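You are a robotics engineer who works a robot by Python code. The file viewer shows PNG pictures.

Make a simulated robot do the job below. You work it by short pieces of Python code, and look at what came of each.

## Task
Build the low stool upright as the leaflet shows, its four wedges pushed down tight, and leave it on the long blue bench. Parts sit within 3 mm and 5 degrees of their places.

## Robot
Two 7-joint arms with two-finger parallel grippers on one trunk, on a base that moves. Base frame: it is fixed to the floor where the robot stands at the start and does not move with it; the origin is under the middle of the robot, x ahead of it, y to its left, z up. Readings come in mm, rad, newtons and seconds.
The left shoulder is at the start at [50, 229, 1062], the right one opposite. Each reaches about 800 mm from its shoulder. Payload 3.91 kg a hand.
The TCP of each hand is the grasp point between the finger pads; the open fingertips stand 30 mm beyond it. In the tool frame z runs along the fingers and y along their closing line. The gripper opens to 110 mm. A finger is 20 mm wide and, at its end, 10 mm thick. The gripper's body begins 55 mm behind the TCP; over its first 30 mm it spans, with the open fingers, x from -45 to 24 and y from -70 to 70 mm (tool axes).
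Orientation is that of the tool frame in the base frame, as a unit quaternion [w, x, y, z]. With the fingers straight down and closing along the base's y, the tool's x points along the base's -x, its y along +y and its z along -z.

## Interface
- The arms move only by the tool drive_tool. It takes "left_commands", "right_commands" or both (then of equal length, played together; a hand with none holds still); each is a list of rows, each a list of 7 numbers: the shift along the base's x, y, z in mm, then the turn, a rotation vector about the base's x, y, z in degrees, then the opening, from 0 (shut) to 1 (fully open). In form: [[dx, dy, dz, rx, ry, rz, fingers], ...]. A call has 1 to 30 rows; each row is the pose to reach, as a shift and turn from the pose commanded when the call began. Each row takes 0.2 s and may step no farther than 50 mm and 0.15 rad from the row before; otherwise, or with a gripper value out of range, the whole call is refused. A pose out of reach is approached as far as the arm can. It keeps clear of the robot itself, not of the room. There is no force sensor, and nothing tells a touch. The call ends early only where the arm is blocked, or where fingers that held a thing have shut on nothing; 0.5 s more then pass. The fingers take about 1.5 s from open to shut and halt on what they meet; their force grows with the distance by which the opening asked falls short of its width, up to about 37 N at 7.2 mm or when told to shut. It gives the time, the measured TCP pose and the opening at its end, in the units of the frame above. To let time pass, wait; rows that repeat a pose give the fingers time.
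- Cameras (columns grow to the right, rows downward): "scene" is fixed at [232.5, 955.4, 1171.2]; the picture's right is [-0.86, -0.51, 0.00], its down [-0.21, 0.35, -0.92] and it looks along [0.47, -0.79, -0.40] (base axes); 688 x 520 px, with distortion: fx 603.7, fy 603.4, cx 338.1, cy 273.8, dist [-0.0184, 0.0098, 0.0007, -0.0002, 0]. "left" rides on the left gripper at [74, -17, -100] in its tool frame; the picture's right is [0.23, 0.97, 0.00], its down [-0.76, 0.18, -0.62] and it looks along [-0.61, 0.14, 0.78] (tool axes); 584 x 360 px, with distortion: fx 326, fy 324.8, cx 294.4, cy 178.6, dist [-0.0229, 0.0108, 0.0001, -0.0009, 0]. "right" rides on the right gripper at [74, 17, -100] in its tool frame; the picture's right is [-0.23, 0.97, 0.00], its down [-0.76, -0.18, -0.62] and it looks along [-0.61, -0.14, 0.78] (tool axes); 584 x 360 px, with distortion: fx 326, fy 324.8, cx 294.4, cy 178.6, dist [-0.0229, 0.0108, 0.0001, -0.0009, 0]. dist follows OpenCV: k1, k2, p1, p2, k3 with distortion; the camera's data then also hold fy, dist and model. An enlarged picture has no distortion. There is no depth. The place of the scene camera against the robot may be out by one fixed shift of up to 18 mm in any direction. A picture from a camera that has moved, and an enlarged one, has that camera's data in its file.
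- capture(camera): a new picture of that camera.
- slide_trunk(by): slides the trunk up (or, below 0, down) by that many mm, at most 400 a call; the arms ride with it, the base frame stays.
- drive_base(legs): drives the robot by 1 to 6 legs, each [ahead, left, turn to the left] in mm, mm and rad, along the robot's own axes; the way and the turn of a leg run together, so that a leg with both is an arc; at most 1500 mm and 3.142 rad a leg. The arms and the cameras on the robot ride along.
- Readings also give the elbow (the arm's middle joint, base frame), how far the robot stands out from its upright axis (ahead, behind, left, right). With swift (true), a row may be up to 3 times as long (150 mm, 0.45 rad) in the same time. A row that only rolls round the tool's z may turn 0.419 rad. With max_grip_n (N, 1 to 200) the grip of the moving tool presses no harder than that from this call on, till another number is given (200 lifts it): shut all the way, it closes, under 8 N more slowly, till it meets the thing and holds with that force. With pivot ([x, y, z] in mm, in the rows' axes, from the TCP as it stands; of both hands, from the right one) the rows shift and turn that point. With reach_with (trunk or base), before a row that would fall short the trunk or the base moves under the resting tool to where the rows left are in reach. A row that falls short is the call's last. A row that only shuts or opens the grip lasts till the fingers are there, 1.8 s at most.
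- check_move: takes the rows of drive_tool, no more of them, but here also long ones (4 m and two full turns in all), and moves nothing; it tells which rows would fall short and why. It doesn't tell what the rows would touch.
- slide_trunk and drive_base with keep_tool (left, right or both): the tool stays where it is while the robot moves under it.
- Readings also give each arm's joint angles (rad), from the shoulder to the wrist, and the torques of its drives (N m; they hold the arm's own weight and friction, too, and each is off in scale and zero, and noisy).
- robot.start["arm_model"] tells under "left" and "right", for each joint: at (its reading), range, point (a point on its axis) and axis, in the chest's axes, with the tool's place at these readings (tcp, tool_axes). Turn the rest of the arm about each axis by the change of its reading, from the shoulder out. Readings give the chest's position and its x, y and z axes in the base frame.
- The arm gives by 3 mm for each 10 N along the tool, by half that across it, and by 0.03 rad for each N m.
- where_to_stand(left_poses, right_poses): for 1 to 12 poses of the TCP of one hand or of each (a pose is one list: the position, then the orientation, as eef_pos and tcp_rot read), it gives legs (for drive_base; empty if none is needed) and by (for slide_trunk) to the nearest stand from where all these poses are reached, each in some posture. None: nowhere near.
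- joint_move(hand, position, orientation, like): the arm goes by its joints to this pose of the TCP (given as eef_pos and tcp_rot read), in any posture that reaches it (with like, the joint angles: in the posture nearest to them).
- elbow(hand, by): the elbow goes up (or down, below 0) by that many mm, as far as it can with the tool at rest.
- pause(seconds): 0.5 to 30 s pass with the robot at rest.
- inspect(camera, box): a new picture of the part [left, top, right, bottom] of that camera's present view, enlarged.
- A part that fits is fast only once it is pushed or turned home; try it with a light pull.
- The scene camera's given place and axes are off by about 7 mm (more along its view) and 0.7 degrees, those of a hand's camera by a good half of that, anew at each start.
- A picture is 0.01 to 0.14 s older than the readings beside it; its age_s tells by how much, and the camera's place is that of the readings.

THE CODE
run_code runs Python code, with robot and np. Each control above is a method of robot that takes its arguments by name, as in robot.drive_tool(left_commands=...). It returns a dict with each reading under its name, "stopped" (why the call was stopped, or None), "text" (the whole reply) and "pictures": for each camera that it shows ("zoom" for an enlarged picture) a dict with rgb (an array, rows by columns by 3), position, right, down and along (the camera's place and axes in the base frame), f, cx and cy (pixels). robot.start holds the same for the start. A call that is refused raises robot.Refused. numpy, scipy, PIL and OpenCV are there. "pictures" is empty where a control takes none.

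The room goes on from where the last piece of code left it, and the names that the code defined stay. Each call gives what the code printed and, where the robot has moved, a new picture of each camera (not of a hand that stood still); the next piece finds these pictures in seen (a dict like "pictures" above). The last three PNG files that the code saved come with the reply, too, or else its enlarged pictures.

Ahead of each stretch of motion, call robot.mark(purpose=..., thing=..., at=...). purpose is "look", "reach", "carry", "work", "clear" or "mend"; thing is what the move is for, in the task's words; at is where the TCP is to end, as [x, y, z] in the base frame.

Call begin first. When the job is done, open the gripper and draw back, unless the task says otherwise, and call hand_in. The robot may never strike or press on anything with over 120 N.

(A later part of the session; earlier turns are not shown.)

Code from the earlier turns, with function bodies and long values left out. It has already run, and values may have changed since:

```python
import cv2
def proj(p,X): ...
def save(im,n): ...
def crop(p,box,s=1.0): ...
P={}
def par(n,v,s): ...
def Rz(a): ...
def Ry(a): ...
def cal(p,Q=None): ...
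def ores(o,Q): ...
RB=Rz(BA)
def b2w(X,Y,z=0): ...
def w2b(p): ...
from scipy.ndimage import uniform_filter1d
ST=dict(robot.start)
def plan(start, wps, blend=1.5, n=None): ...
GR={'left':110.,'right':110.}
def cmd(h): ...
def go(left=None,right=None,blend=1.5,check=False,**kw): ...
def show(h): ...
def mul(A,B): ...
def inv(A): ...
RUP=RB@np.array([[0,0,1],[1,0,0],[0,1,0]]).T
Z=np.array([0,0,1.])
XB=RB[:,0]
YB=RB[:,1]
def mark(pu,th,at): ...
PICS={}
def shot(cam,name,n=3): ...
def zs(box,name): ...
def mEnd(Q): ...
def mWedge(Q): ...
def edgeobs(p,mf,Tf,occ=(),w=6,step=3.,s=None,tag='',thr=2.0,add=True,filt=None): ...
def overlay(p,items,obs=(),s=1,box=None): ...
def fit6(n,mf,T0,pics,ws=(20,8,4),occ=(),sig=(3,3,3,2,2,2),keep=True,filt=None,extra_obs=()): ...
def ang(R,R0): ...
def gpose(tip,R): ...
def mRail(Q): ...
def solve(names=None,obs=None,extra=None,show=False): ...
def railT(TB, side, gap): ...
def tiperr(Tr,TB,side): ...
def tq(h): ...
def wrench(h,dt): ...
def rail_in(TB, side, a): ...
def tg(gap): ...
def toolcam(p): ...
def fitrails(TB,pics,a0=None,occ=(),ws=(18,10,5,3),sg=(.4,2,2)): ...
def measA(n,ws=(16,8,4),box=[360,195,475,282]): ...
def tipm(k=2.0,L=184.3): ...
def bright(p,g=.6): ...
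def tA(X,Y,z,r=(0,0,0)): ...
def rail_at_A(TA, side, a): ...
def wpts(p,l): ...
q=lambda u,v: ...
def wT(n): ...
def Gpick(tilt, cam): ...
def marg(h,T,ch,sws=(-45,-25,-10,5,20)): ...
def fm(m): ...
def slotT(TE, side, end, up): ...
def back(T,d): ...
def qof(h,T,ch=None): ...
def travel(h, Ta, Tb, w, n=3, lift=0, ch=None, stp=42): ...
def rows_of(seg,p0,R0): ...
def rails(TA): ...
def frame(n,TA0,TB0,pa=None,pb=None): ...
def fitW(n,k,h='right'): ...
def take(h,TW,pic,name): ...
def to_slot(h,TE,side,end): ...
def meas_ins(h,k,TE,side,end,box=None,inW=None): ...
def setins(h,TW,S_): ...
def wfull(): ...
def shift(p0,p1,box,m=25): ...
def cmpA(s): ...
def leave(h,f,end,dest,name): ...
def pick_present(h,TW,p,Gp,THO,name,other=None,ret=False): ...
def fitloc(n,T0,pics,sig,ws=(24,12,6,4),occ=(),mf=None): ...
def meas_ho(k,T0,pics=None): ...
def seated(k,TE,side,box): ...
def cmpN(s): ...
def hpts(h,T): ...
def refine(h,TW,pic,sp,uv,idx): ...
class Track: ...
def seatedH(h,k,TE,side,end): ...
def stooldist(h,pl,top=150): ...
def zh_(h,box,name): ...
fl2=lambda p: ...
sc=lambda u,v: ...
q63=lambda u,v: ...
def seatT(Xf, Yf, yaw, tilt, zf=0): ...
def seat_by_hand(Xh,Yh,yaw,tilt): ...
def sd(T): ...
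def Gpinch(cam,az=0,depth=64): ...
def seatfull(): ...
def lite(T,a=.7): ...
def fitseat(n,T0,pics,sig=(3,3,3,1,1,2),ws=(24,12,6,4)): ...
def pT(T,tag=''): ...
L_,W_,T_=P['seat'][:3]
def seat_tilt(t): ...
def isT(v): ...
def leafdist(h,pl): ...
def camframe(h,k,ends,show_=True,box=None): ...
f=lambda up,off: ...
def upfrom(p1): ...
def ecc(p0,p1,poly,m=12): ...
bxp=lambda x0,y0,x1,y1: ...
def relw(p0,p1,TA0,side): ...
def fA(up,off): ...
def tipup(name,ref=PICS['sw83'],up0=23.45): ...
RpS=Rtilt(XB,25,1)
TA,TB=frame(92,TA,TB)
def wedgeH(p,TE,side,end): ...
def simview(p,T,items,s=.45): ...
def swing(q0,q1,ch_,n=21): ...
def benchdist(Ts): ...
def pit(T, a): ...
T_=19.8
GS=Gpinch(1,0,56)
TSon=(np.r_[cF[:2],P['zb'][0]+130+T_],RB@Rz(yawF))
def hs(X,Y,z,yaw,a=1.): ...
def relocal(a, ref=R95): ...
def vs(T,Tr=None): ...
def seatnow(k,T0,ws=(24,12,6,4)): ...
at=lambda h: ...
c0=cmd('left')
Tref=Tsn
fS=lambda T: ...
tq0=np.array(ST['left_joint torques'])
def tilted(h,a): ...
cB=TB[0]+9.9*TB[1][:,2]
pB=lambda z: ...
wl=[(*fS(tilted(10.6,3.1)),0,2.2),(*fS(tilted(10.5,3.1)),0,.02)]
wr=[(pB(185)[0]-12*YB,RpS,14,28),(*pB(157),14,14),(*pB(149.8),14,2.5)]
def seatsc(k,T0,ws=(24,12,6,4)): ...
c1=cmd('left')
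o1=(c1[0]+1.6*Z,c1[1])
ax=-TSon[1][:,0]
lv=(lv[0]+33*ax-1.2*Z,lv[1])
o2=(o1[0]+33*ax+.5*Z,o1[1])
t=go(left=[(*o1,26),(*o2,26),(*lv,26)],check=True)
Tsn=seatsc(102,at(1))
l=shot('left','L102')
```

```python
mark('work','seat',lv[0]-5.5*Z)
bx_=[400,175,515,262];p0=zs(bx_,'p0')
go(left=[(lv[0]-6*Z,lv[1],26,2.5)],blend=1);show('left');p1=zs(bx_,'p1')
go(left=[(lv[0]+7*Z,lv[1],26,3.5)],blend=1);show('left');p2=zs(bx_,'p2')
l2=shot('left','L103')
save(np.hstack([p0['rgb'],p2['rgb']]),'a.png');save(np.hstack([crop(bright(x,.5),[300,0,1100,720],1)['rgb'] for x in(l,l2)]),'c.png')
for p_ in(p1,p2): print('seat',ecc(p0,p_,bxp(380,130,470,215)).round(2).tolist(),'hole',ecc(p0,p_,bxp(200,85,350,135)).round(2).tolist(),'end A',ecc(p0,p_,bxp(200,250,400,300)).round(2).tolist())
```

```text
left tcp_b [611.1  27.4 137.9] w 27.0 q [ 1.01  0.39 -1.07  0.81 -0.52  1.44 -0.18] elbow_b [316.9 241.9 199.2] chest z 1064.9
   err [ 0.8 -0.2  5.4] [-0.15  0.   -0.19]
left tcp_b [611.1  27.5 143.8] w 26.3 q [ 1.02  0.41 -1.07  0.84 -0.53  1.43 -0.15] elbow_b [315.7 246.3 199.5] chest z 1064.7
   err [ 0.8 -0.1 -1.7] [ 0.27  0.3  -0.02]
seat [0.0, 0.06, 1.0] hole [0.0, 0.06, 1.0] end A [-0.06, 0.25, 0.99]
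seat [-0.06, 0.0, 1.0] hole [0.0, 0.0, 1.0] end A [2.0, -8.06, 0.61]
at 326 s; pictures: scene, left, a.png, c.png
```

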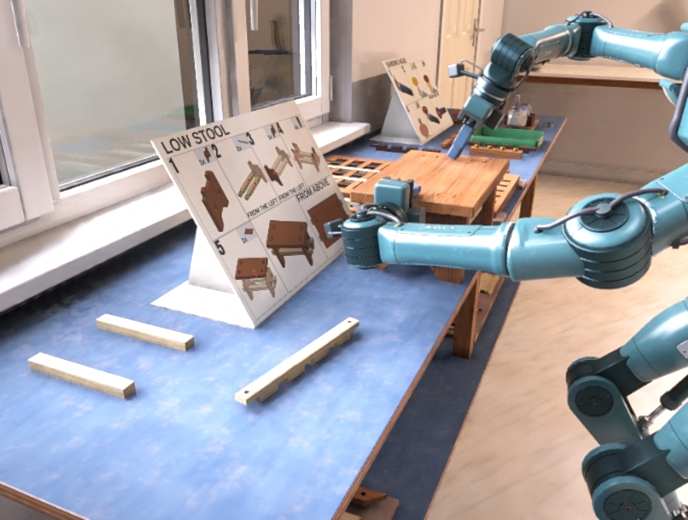

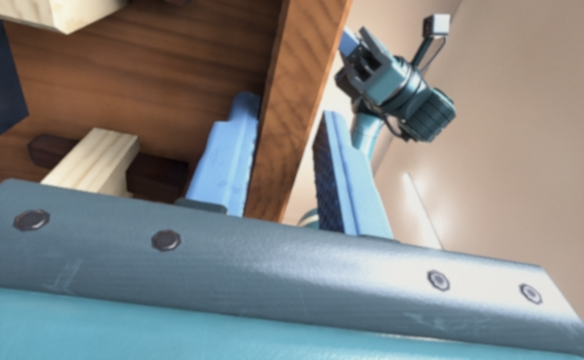

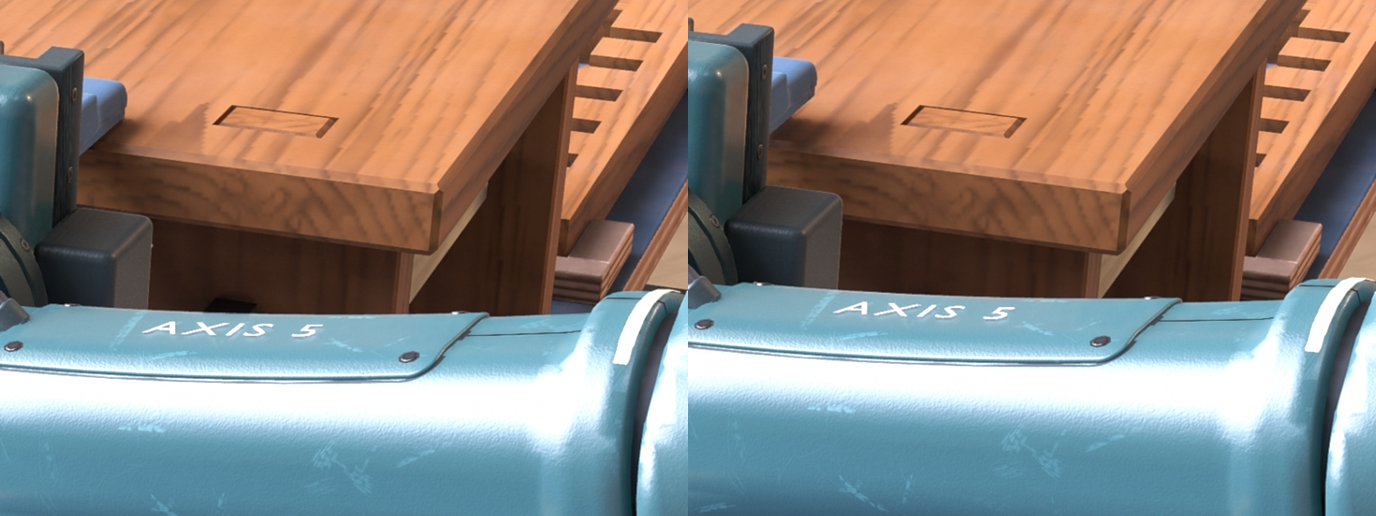

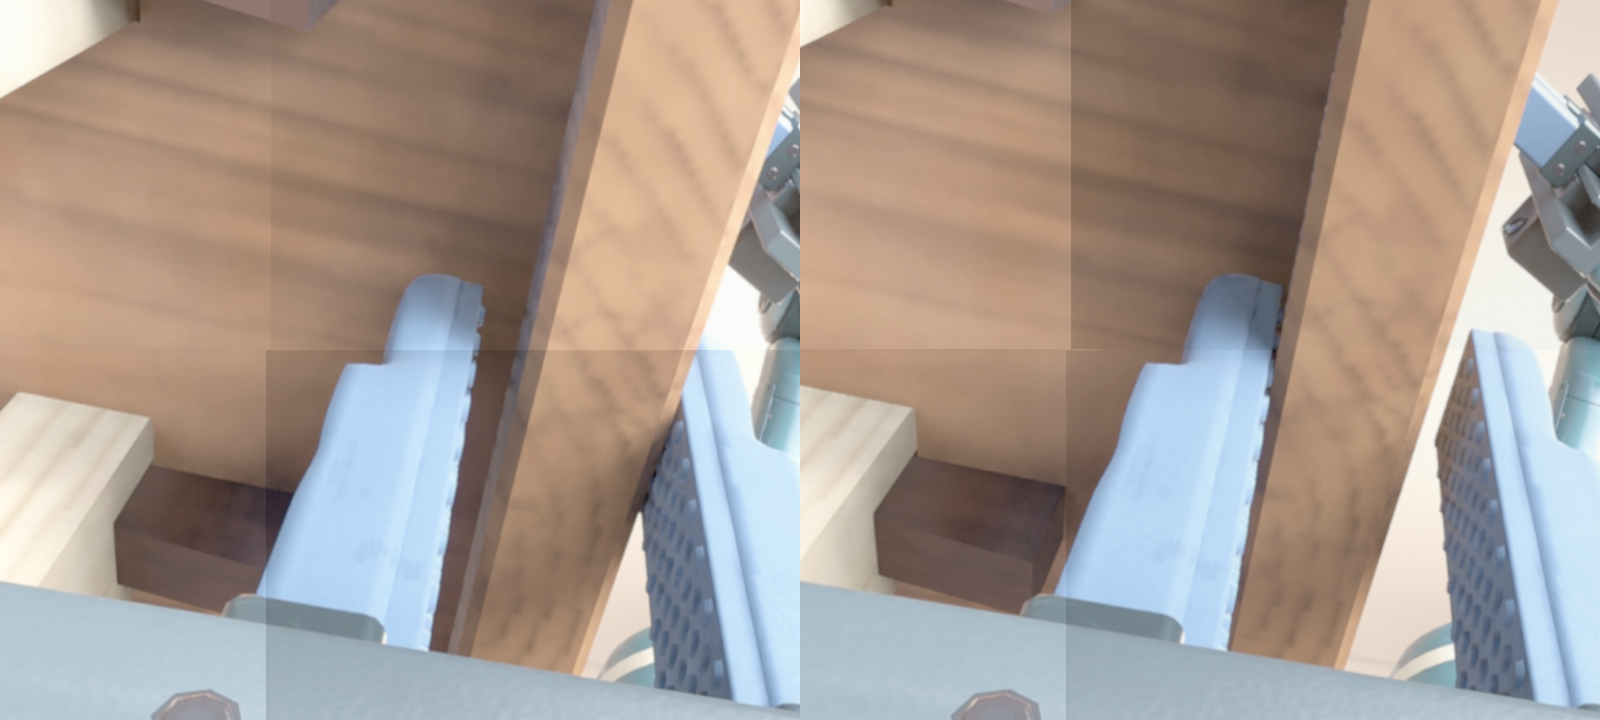

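```python
b1=(lv[0]+2*Z+3*ax,lv[1]);b2=(lv[0]+2*Z+50*ax,lv[1]);b3=(b2w(420,150,215),RB@Rz(-70)@GS[1])
wl=[(*b1,36,5),(*b2,60,18),(*b3,70,35)]
c=cmd('right');endR=gpose(b2w(575,-490,235),RpS)
wr=[(c[0]+10*Z,c[1],14,6),(c[0]+50*Z-15*YB,c[1],30,22),(*endR,60,35)]
t=go(left=wl,right=wr,check=True);assert t.startswith('every'),t
mark('clear','low stool',b3[0]);go(left=wl,right=wr);show('left');show('right')
Tsn=seatsc(104,at(0),ws=(10,6,4))
occS=[(seatfull(),Tsn)]
pa=zs([352,190,467,287],'sa104');z0=lambda T:(np.r_[T[0][:2],P['zb'][0]],T[1])
TA,ea=fit6('_FA104',mEnd,z0(TA),[pa],ws=(10,6,4),sig=(2,2,.02,.3,.03,.5),keep=False,occ=rails(TA)+occS);print(w2b(TA[0]),ang(TA[1],RUP))
s1=seated(104,TA,1,[335,190,450,277]);s2=seated(105,TA,-1,[375,195,490,282])
a=shot('right','R104');s=shot('scene','S104')
save(crop(s,[0,0,2064,1560],.7)['rgb'],'a.png');save(crop(bright(zs([335,135,545,294],'f104'),.8),[0,0,688,520],1.8)['rgb'],'b.png');save(crop(bright(a,.7),[0,0,1000,720],1.3)['rgb'],'c.png')
```

```text
left tcp_b [420.4 148.7 213. ] w 69.4 q [ 0.49  1.4  -0.82  1.92 -0.09  0.96 -0.29] elbow_b [ 73.5 390.7 292.7] chest z 1065.5
   err [ 0.4 -1.3 -2. ] [-0.04  0.32 -0.42]
right tcp_b [ 563.8 -491.7  264.2] w 59.5 q [ 1.91  1.61 -1.59  2.1  -1.69  1.52  0.68] elbow_b [ 255.9 -662.9  348.4] chest z 1065.5
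   err [ 1.5 -1.7  2. ] [0.2  0.01 0.25]
_S104 [-0.57  0.48 -0.13 -0.06 -0.12 -0.04] | pic shifts | n,med [(202, 0.2), (244, 0.2)]
A holes near/far (dX,dY, bottom above shoulder) [-0.45  0.49 -0.36] [-0.45  0.43 -0.16]
B holes near/far (dX,dY, bottom above shoulder) [-0.62  0.49 -0.1 ] [-0.61  0.43  0.1 ]
turn [-0.06 -0.12 -0.04]
_FA104 [-0.08  0.36  0.    0.11  0.   -0.  ] | pic shifts | n,med [(81, 0.07)]
[612.5 -27.5   0. ] [-0.04 -0.02  0.37]
_w [-0.61  0.    0.12  0.01 -0.58  0.03] [(40, 0.14)]
head above rail 24.6
_w [-0.54  0.   -0.04  0.01 -0.31  0.02] [(34, 0.13)]
head above rail 24.54
at 329 s; pictures: scene, right, left, a.png, b.png, c.png
```

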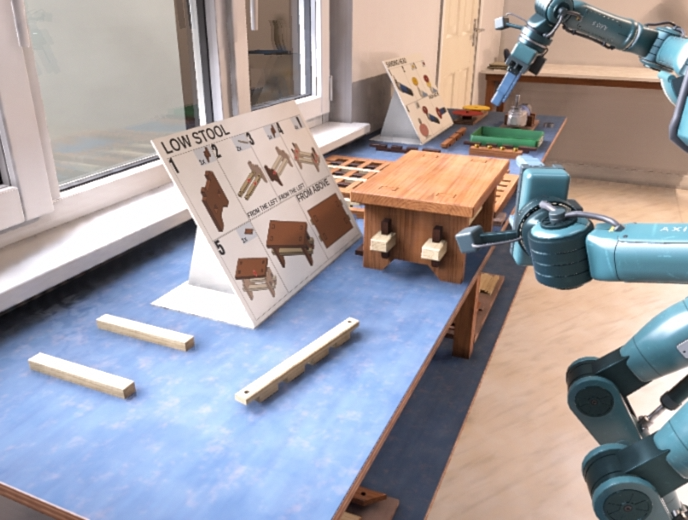

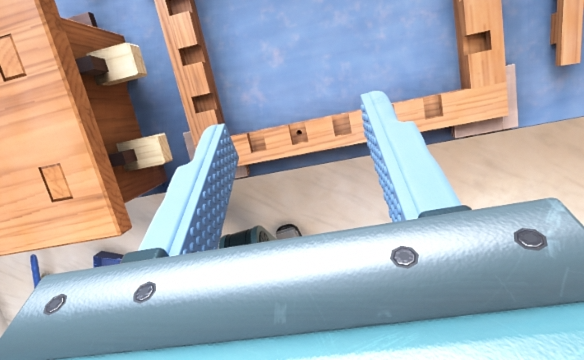

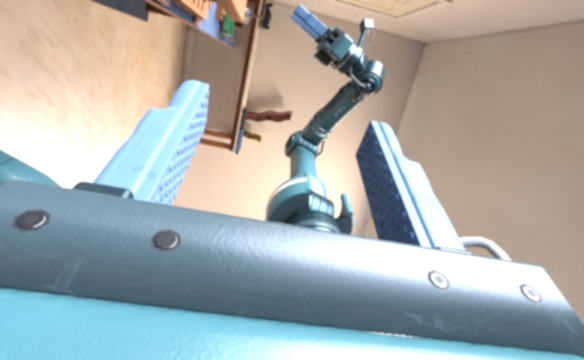

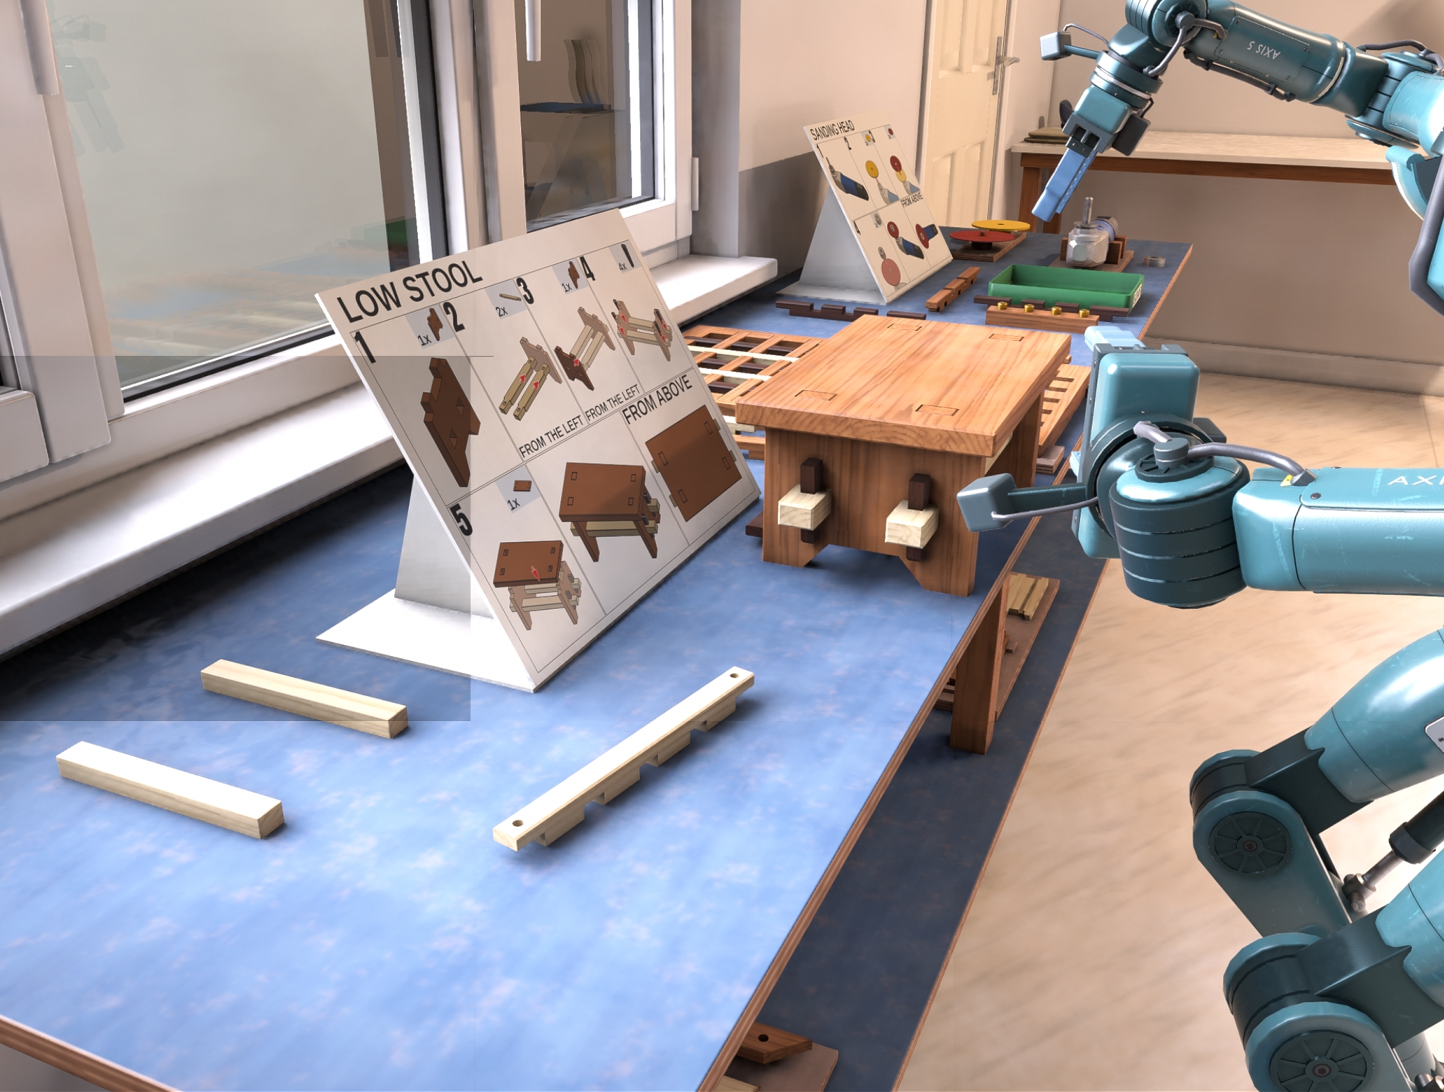

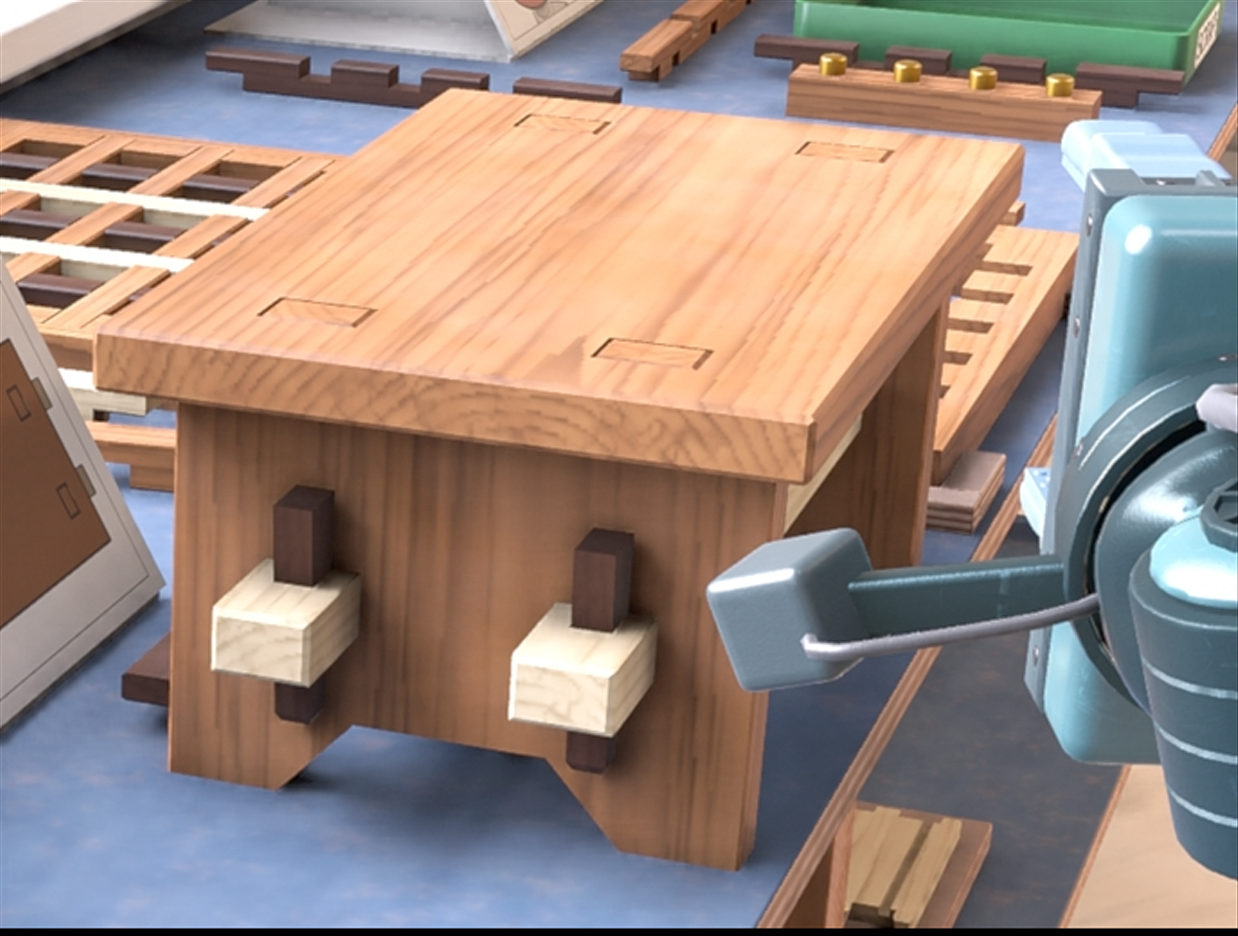

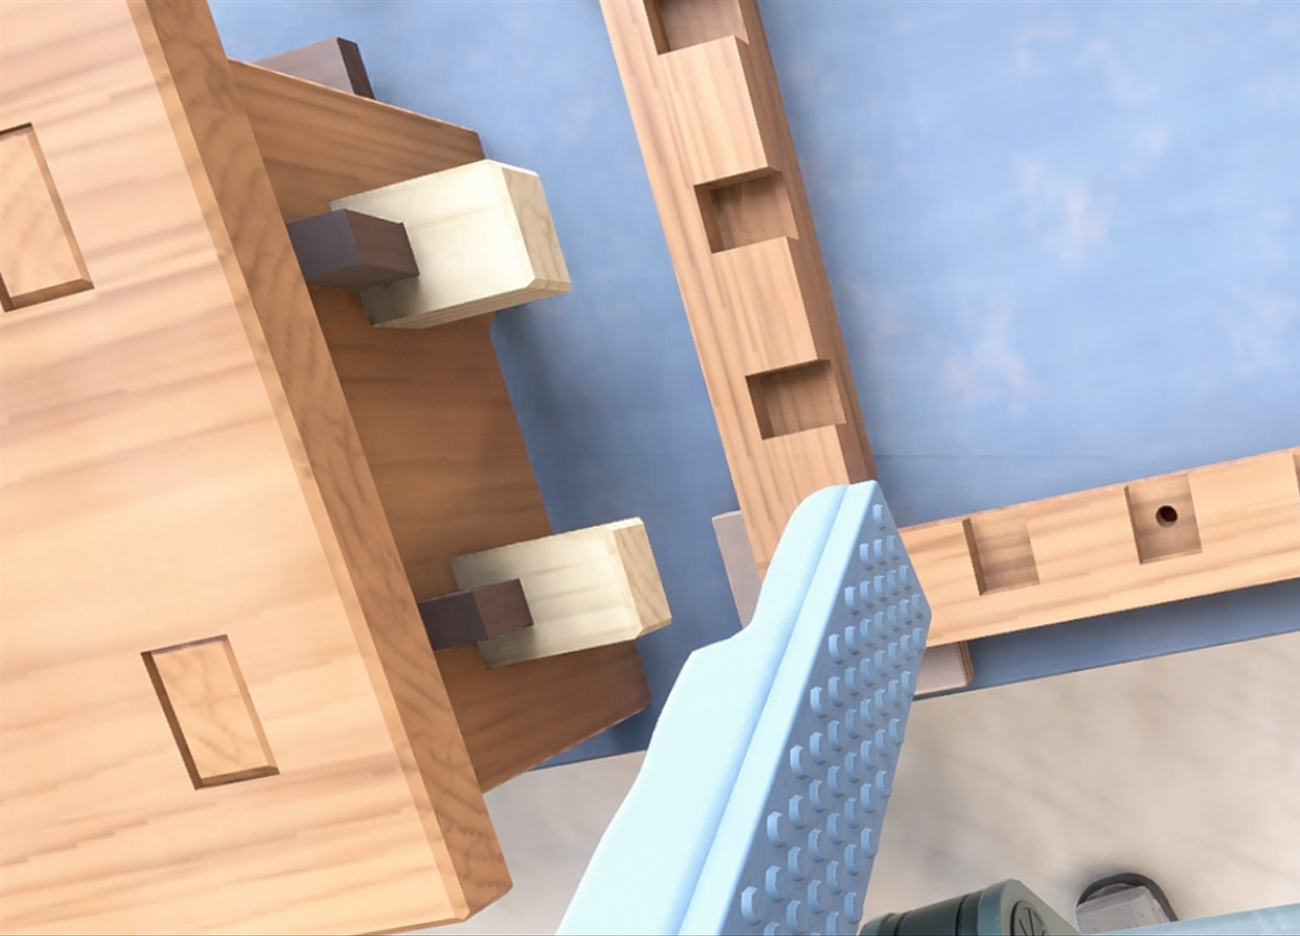

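```python
print('A far',relw(PICS['sw92'],PICS['sw104'],TA,1),'A near',relw(PICS['sw93'],PICS['sw105'],TA,-1))
TB=(TB[0]+.36*YB,TB[1]);rl=[(mRail(P),railT(TB,s_,-.3)) for s_ in(1,-1)];wd=[(mWedge(P),slotT(TB,s_,'B',24.5)) for s_ in(1,-1)]
ab=bright(a,.7);par(a['id'],[0]*6,[1.5,1.5,1.5,.15,.15,.15])
for w_ in(24,12,6,4):
    es=[edgeobs(ab,mEnd,lambda Q:TB,rl+occS+wd,w=w_,add=False),edgeobs(ab,mSeat2,lambda Q:Tsn,[],w=w_,add=False)]+[edgeobs(ab,mRail,lambda Q,T=T:T,[(mEnd(P),TB)]+occS+wd,w=w_,add=False,filt=lambda X:(abs(X[:,0])>140)&(abs(X[:,0])<182)) for _,T in rl]
    solve([a['id']],[e for e in es if e])
print(P[a['id']].round(2).tolist(),[(len(e[2]),round(float(np.median(abs(ores(e,P)))),2)) for e in es if e])
ims=[]
for s_,bx in((1,[200,130,360,270]),(-1,[300,400,460,540])):
    ims.append(np.vstack([overlay(ab,[(wfull(),slotT(TB,s_,'B',24.5))]+rl,s=4,box=bx),crop(ab,bx,4)['rgb']]))
    T=slotT(TB,s_,'B',0);pj=lambda x,y:(proj(cal(a),np.array([[x,y,-5.85],[x,y,5.85]])@T[1].T+T[0])-bx[:2])*4
    print(s_,'head edge 24.5',pj(-24.5,20.6).round(1).tolist(),'25.5',pj(-25.5,20.6).round(1).tolist(),'junction',pj(.2,17.1).round(1).tolist())
    # profile across the head's edge and the junction with the rail
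    g=cv2.cvtColor(ab['rgb'],cv2.COLOR_RGB2LAB).astype(np.float32);ups=np.arange(-4,30,.05);prof=0
    for zz in np.linspace(-4,4,9):
        uv=proj(cal(a),np.c_[-ups,17.1+ups*.139,np.full(len(ups),zz)]@T[1].T+T[0]).astype(np.float32);prof=prof+cv2.remap(g,uv[None,:,0],uv[None,:,1],cv2.INTER_CUBIC)[0]/9
    gr=np.linalg.norm(np.gradient(uniform_filter1d(prof,15,axis=0),axis=0),axis=1);e=[]
    for lo,hi in((-3,3),(21,29)):
        m=(ups>lo)&(ups<hi);i=np.flatnonzero(m)[gr[m].argmax()];sl=slice(i-16,i+17);e.append(float((ups[sl]*gr[sl]**2).sum()/(gr[sl]**2).sum()))
    print('  junction %.2f head %.2f -> %.2f'%(*e,e[1]-e[0]))
save(np.hstack(ims),'a.png')
now=robot.capture(camera='scene')['pictures']['scene']['rgb'];save(np.hstack([robot.start['pictures']['scene']['rgb'],now]),'b.png')
```

```text
A far ([-3.34, -0.36, 0.13, 0.4, 0.65], 1.99) A near ([-2.38, -0.56, 0.11, 0.32, 1.4], 1.58)
[-0.03, 1.7, -0.0, 0.15, -0.09, -0.07] [(44, 0.19), (139, 0.32), (34, 0.41), (37, 0.36)]
1 head edge 24.5 [[254.0, 117.0], [308.7, 280.6]] 25.5 [[244.2, 115.2], [299.2, 279.4]] junction [[438.0, 166.5], [487.0, 317.1]]
  junction -0.56 head 23.98 -> 24.54
-1 head edge 24.5 [[251.6, 225.6], [299.6, 369.0]] 25.5 [[243.7, 227.7], [291.9, 371.5]] junction [[395.5, 185.0], [438.9, 318.2]]
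  junction -0.67 head 23.80 -> 24.47
at 329 s; pictures: a.png, b.png
```

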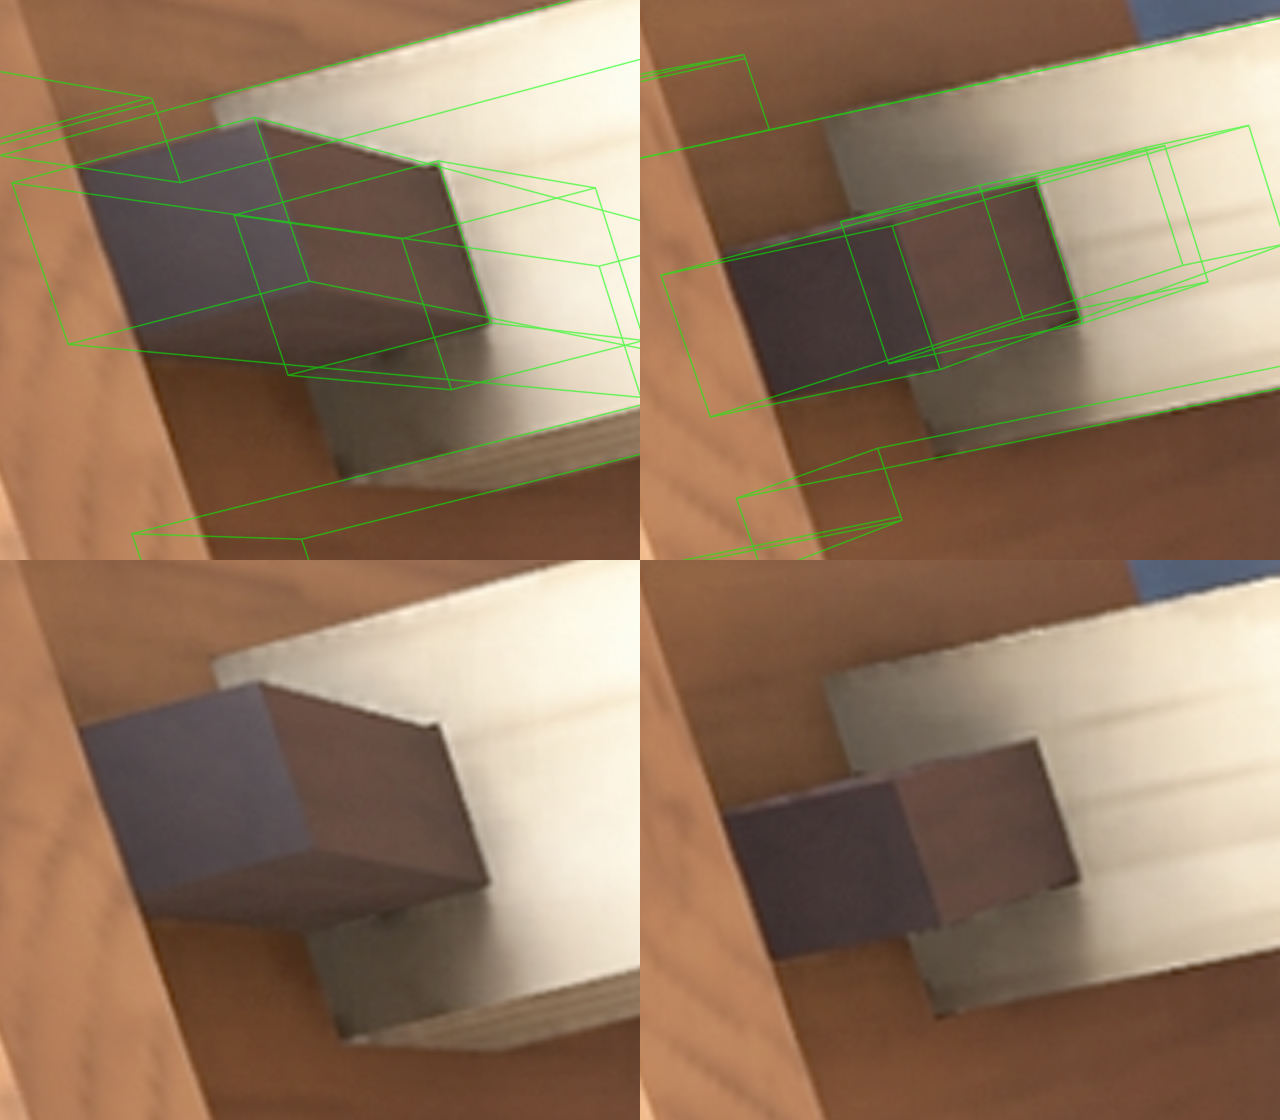

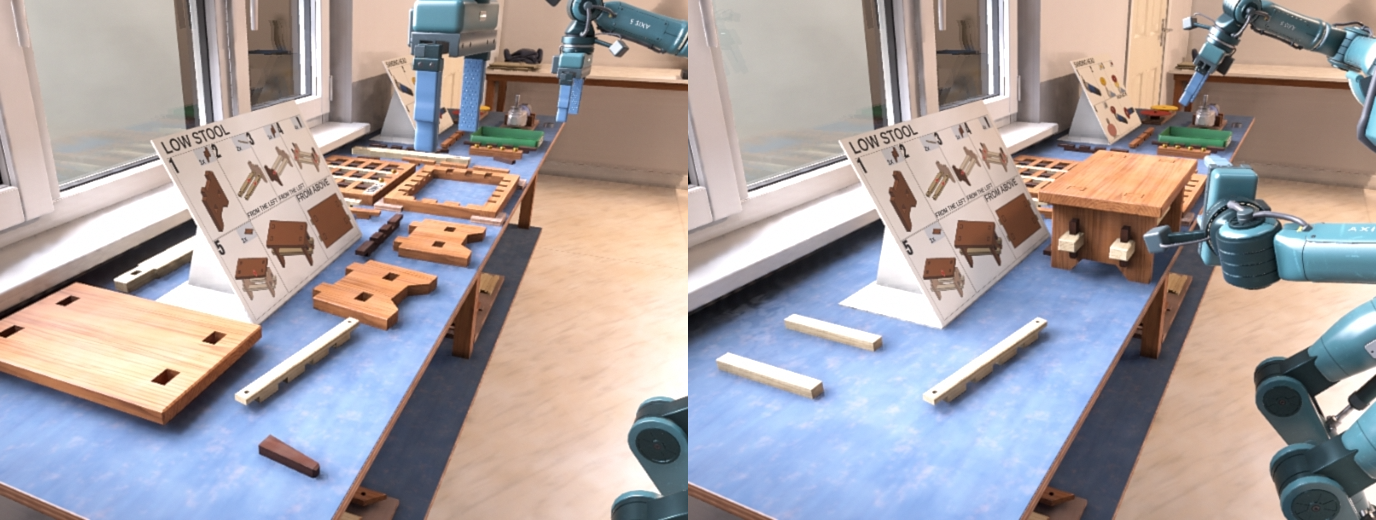

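Request:
hand_in()

```text
Handed in.
```

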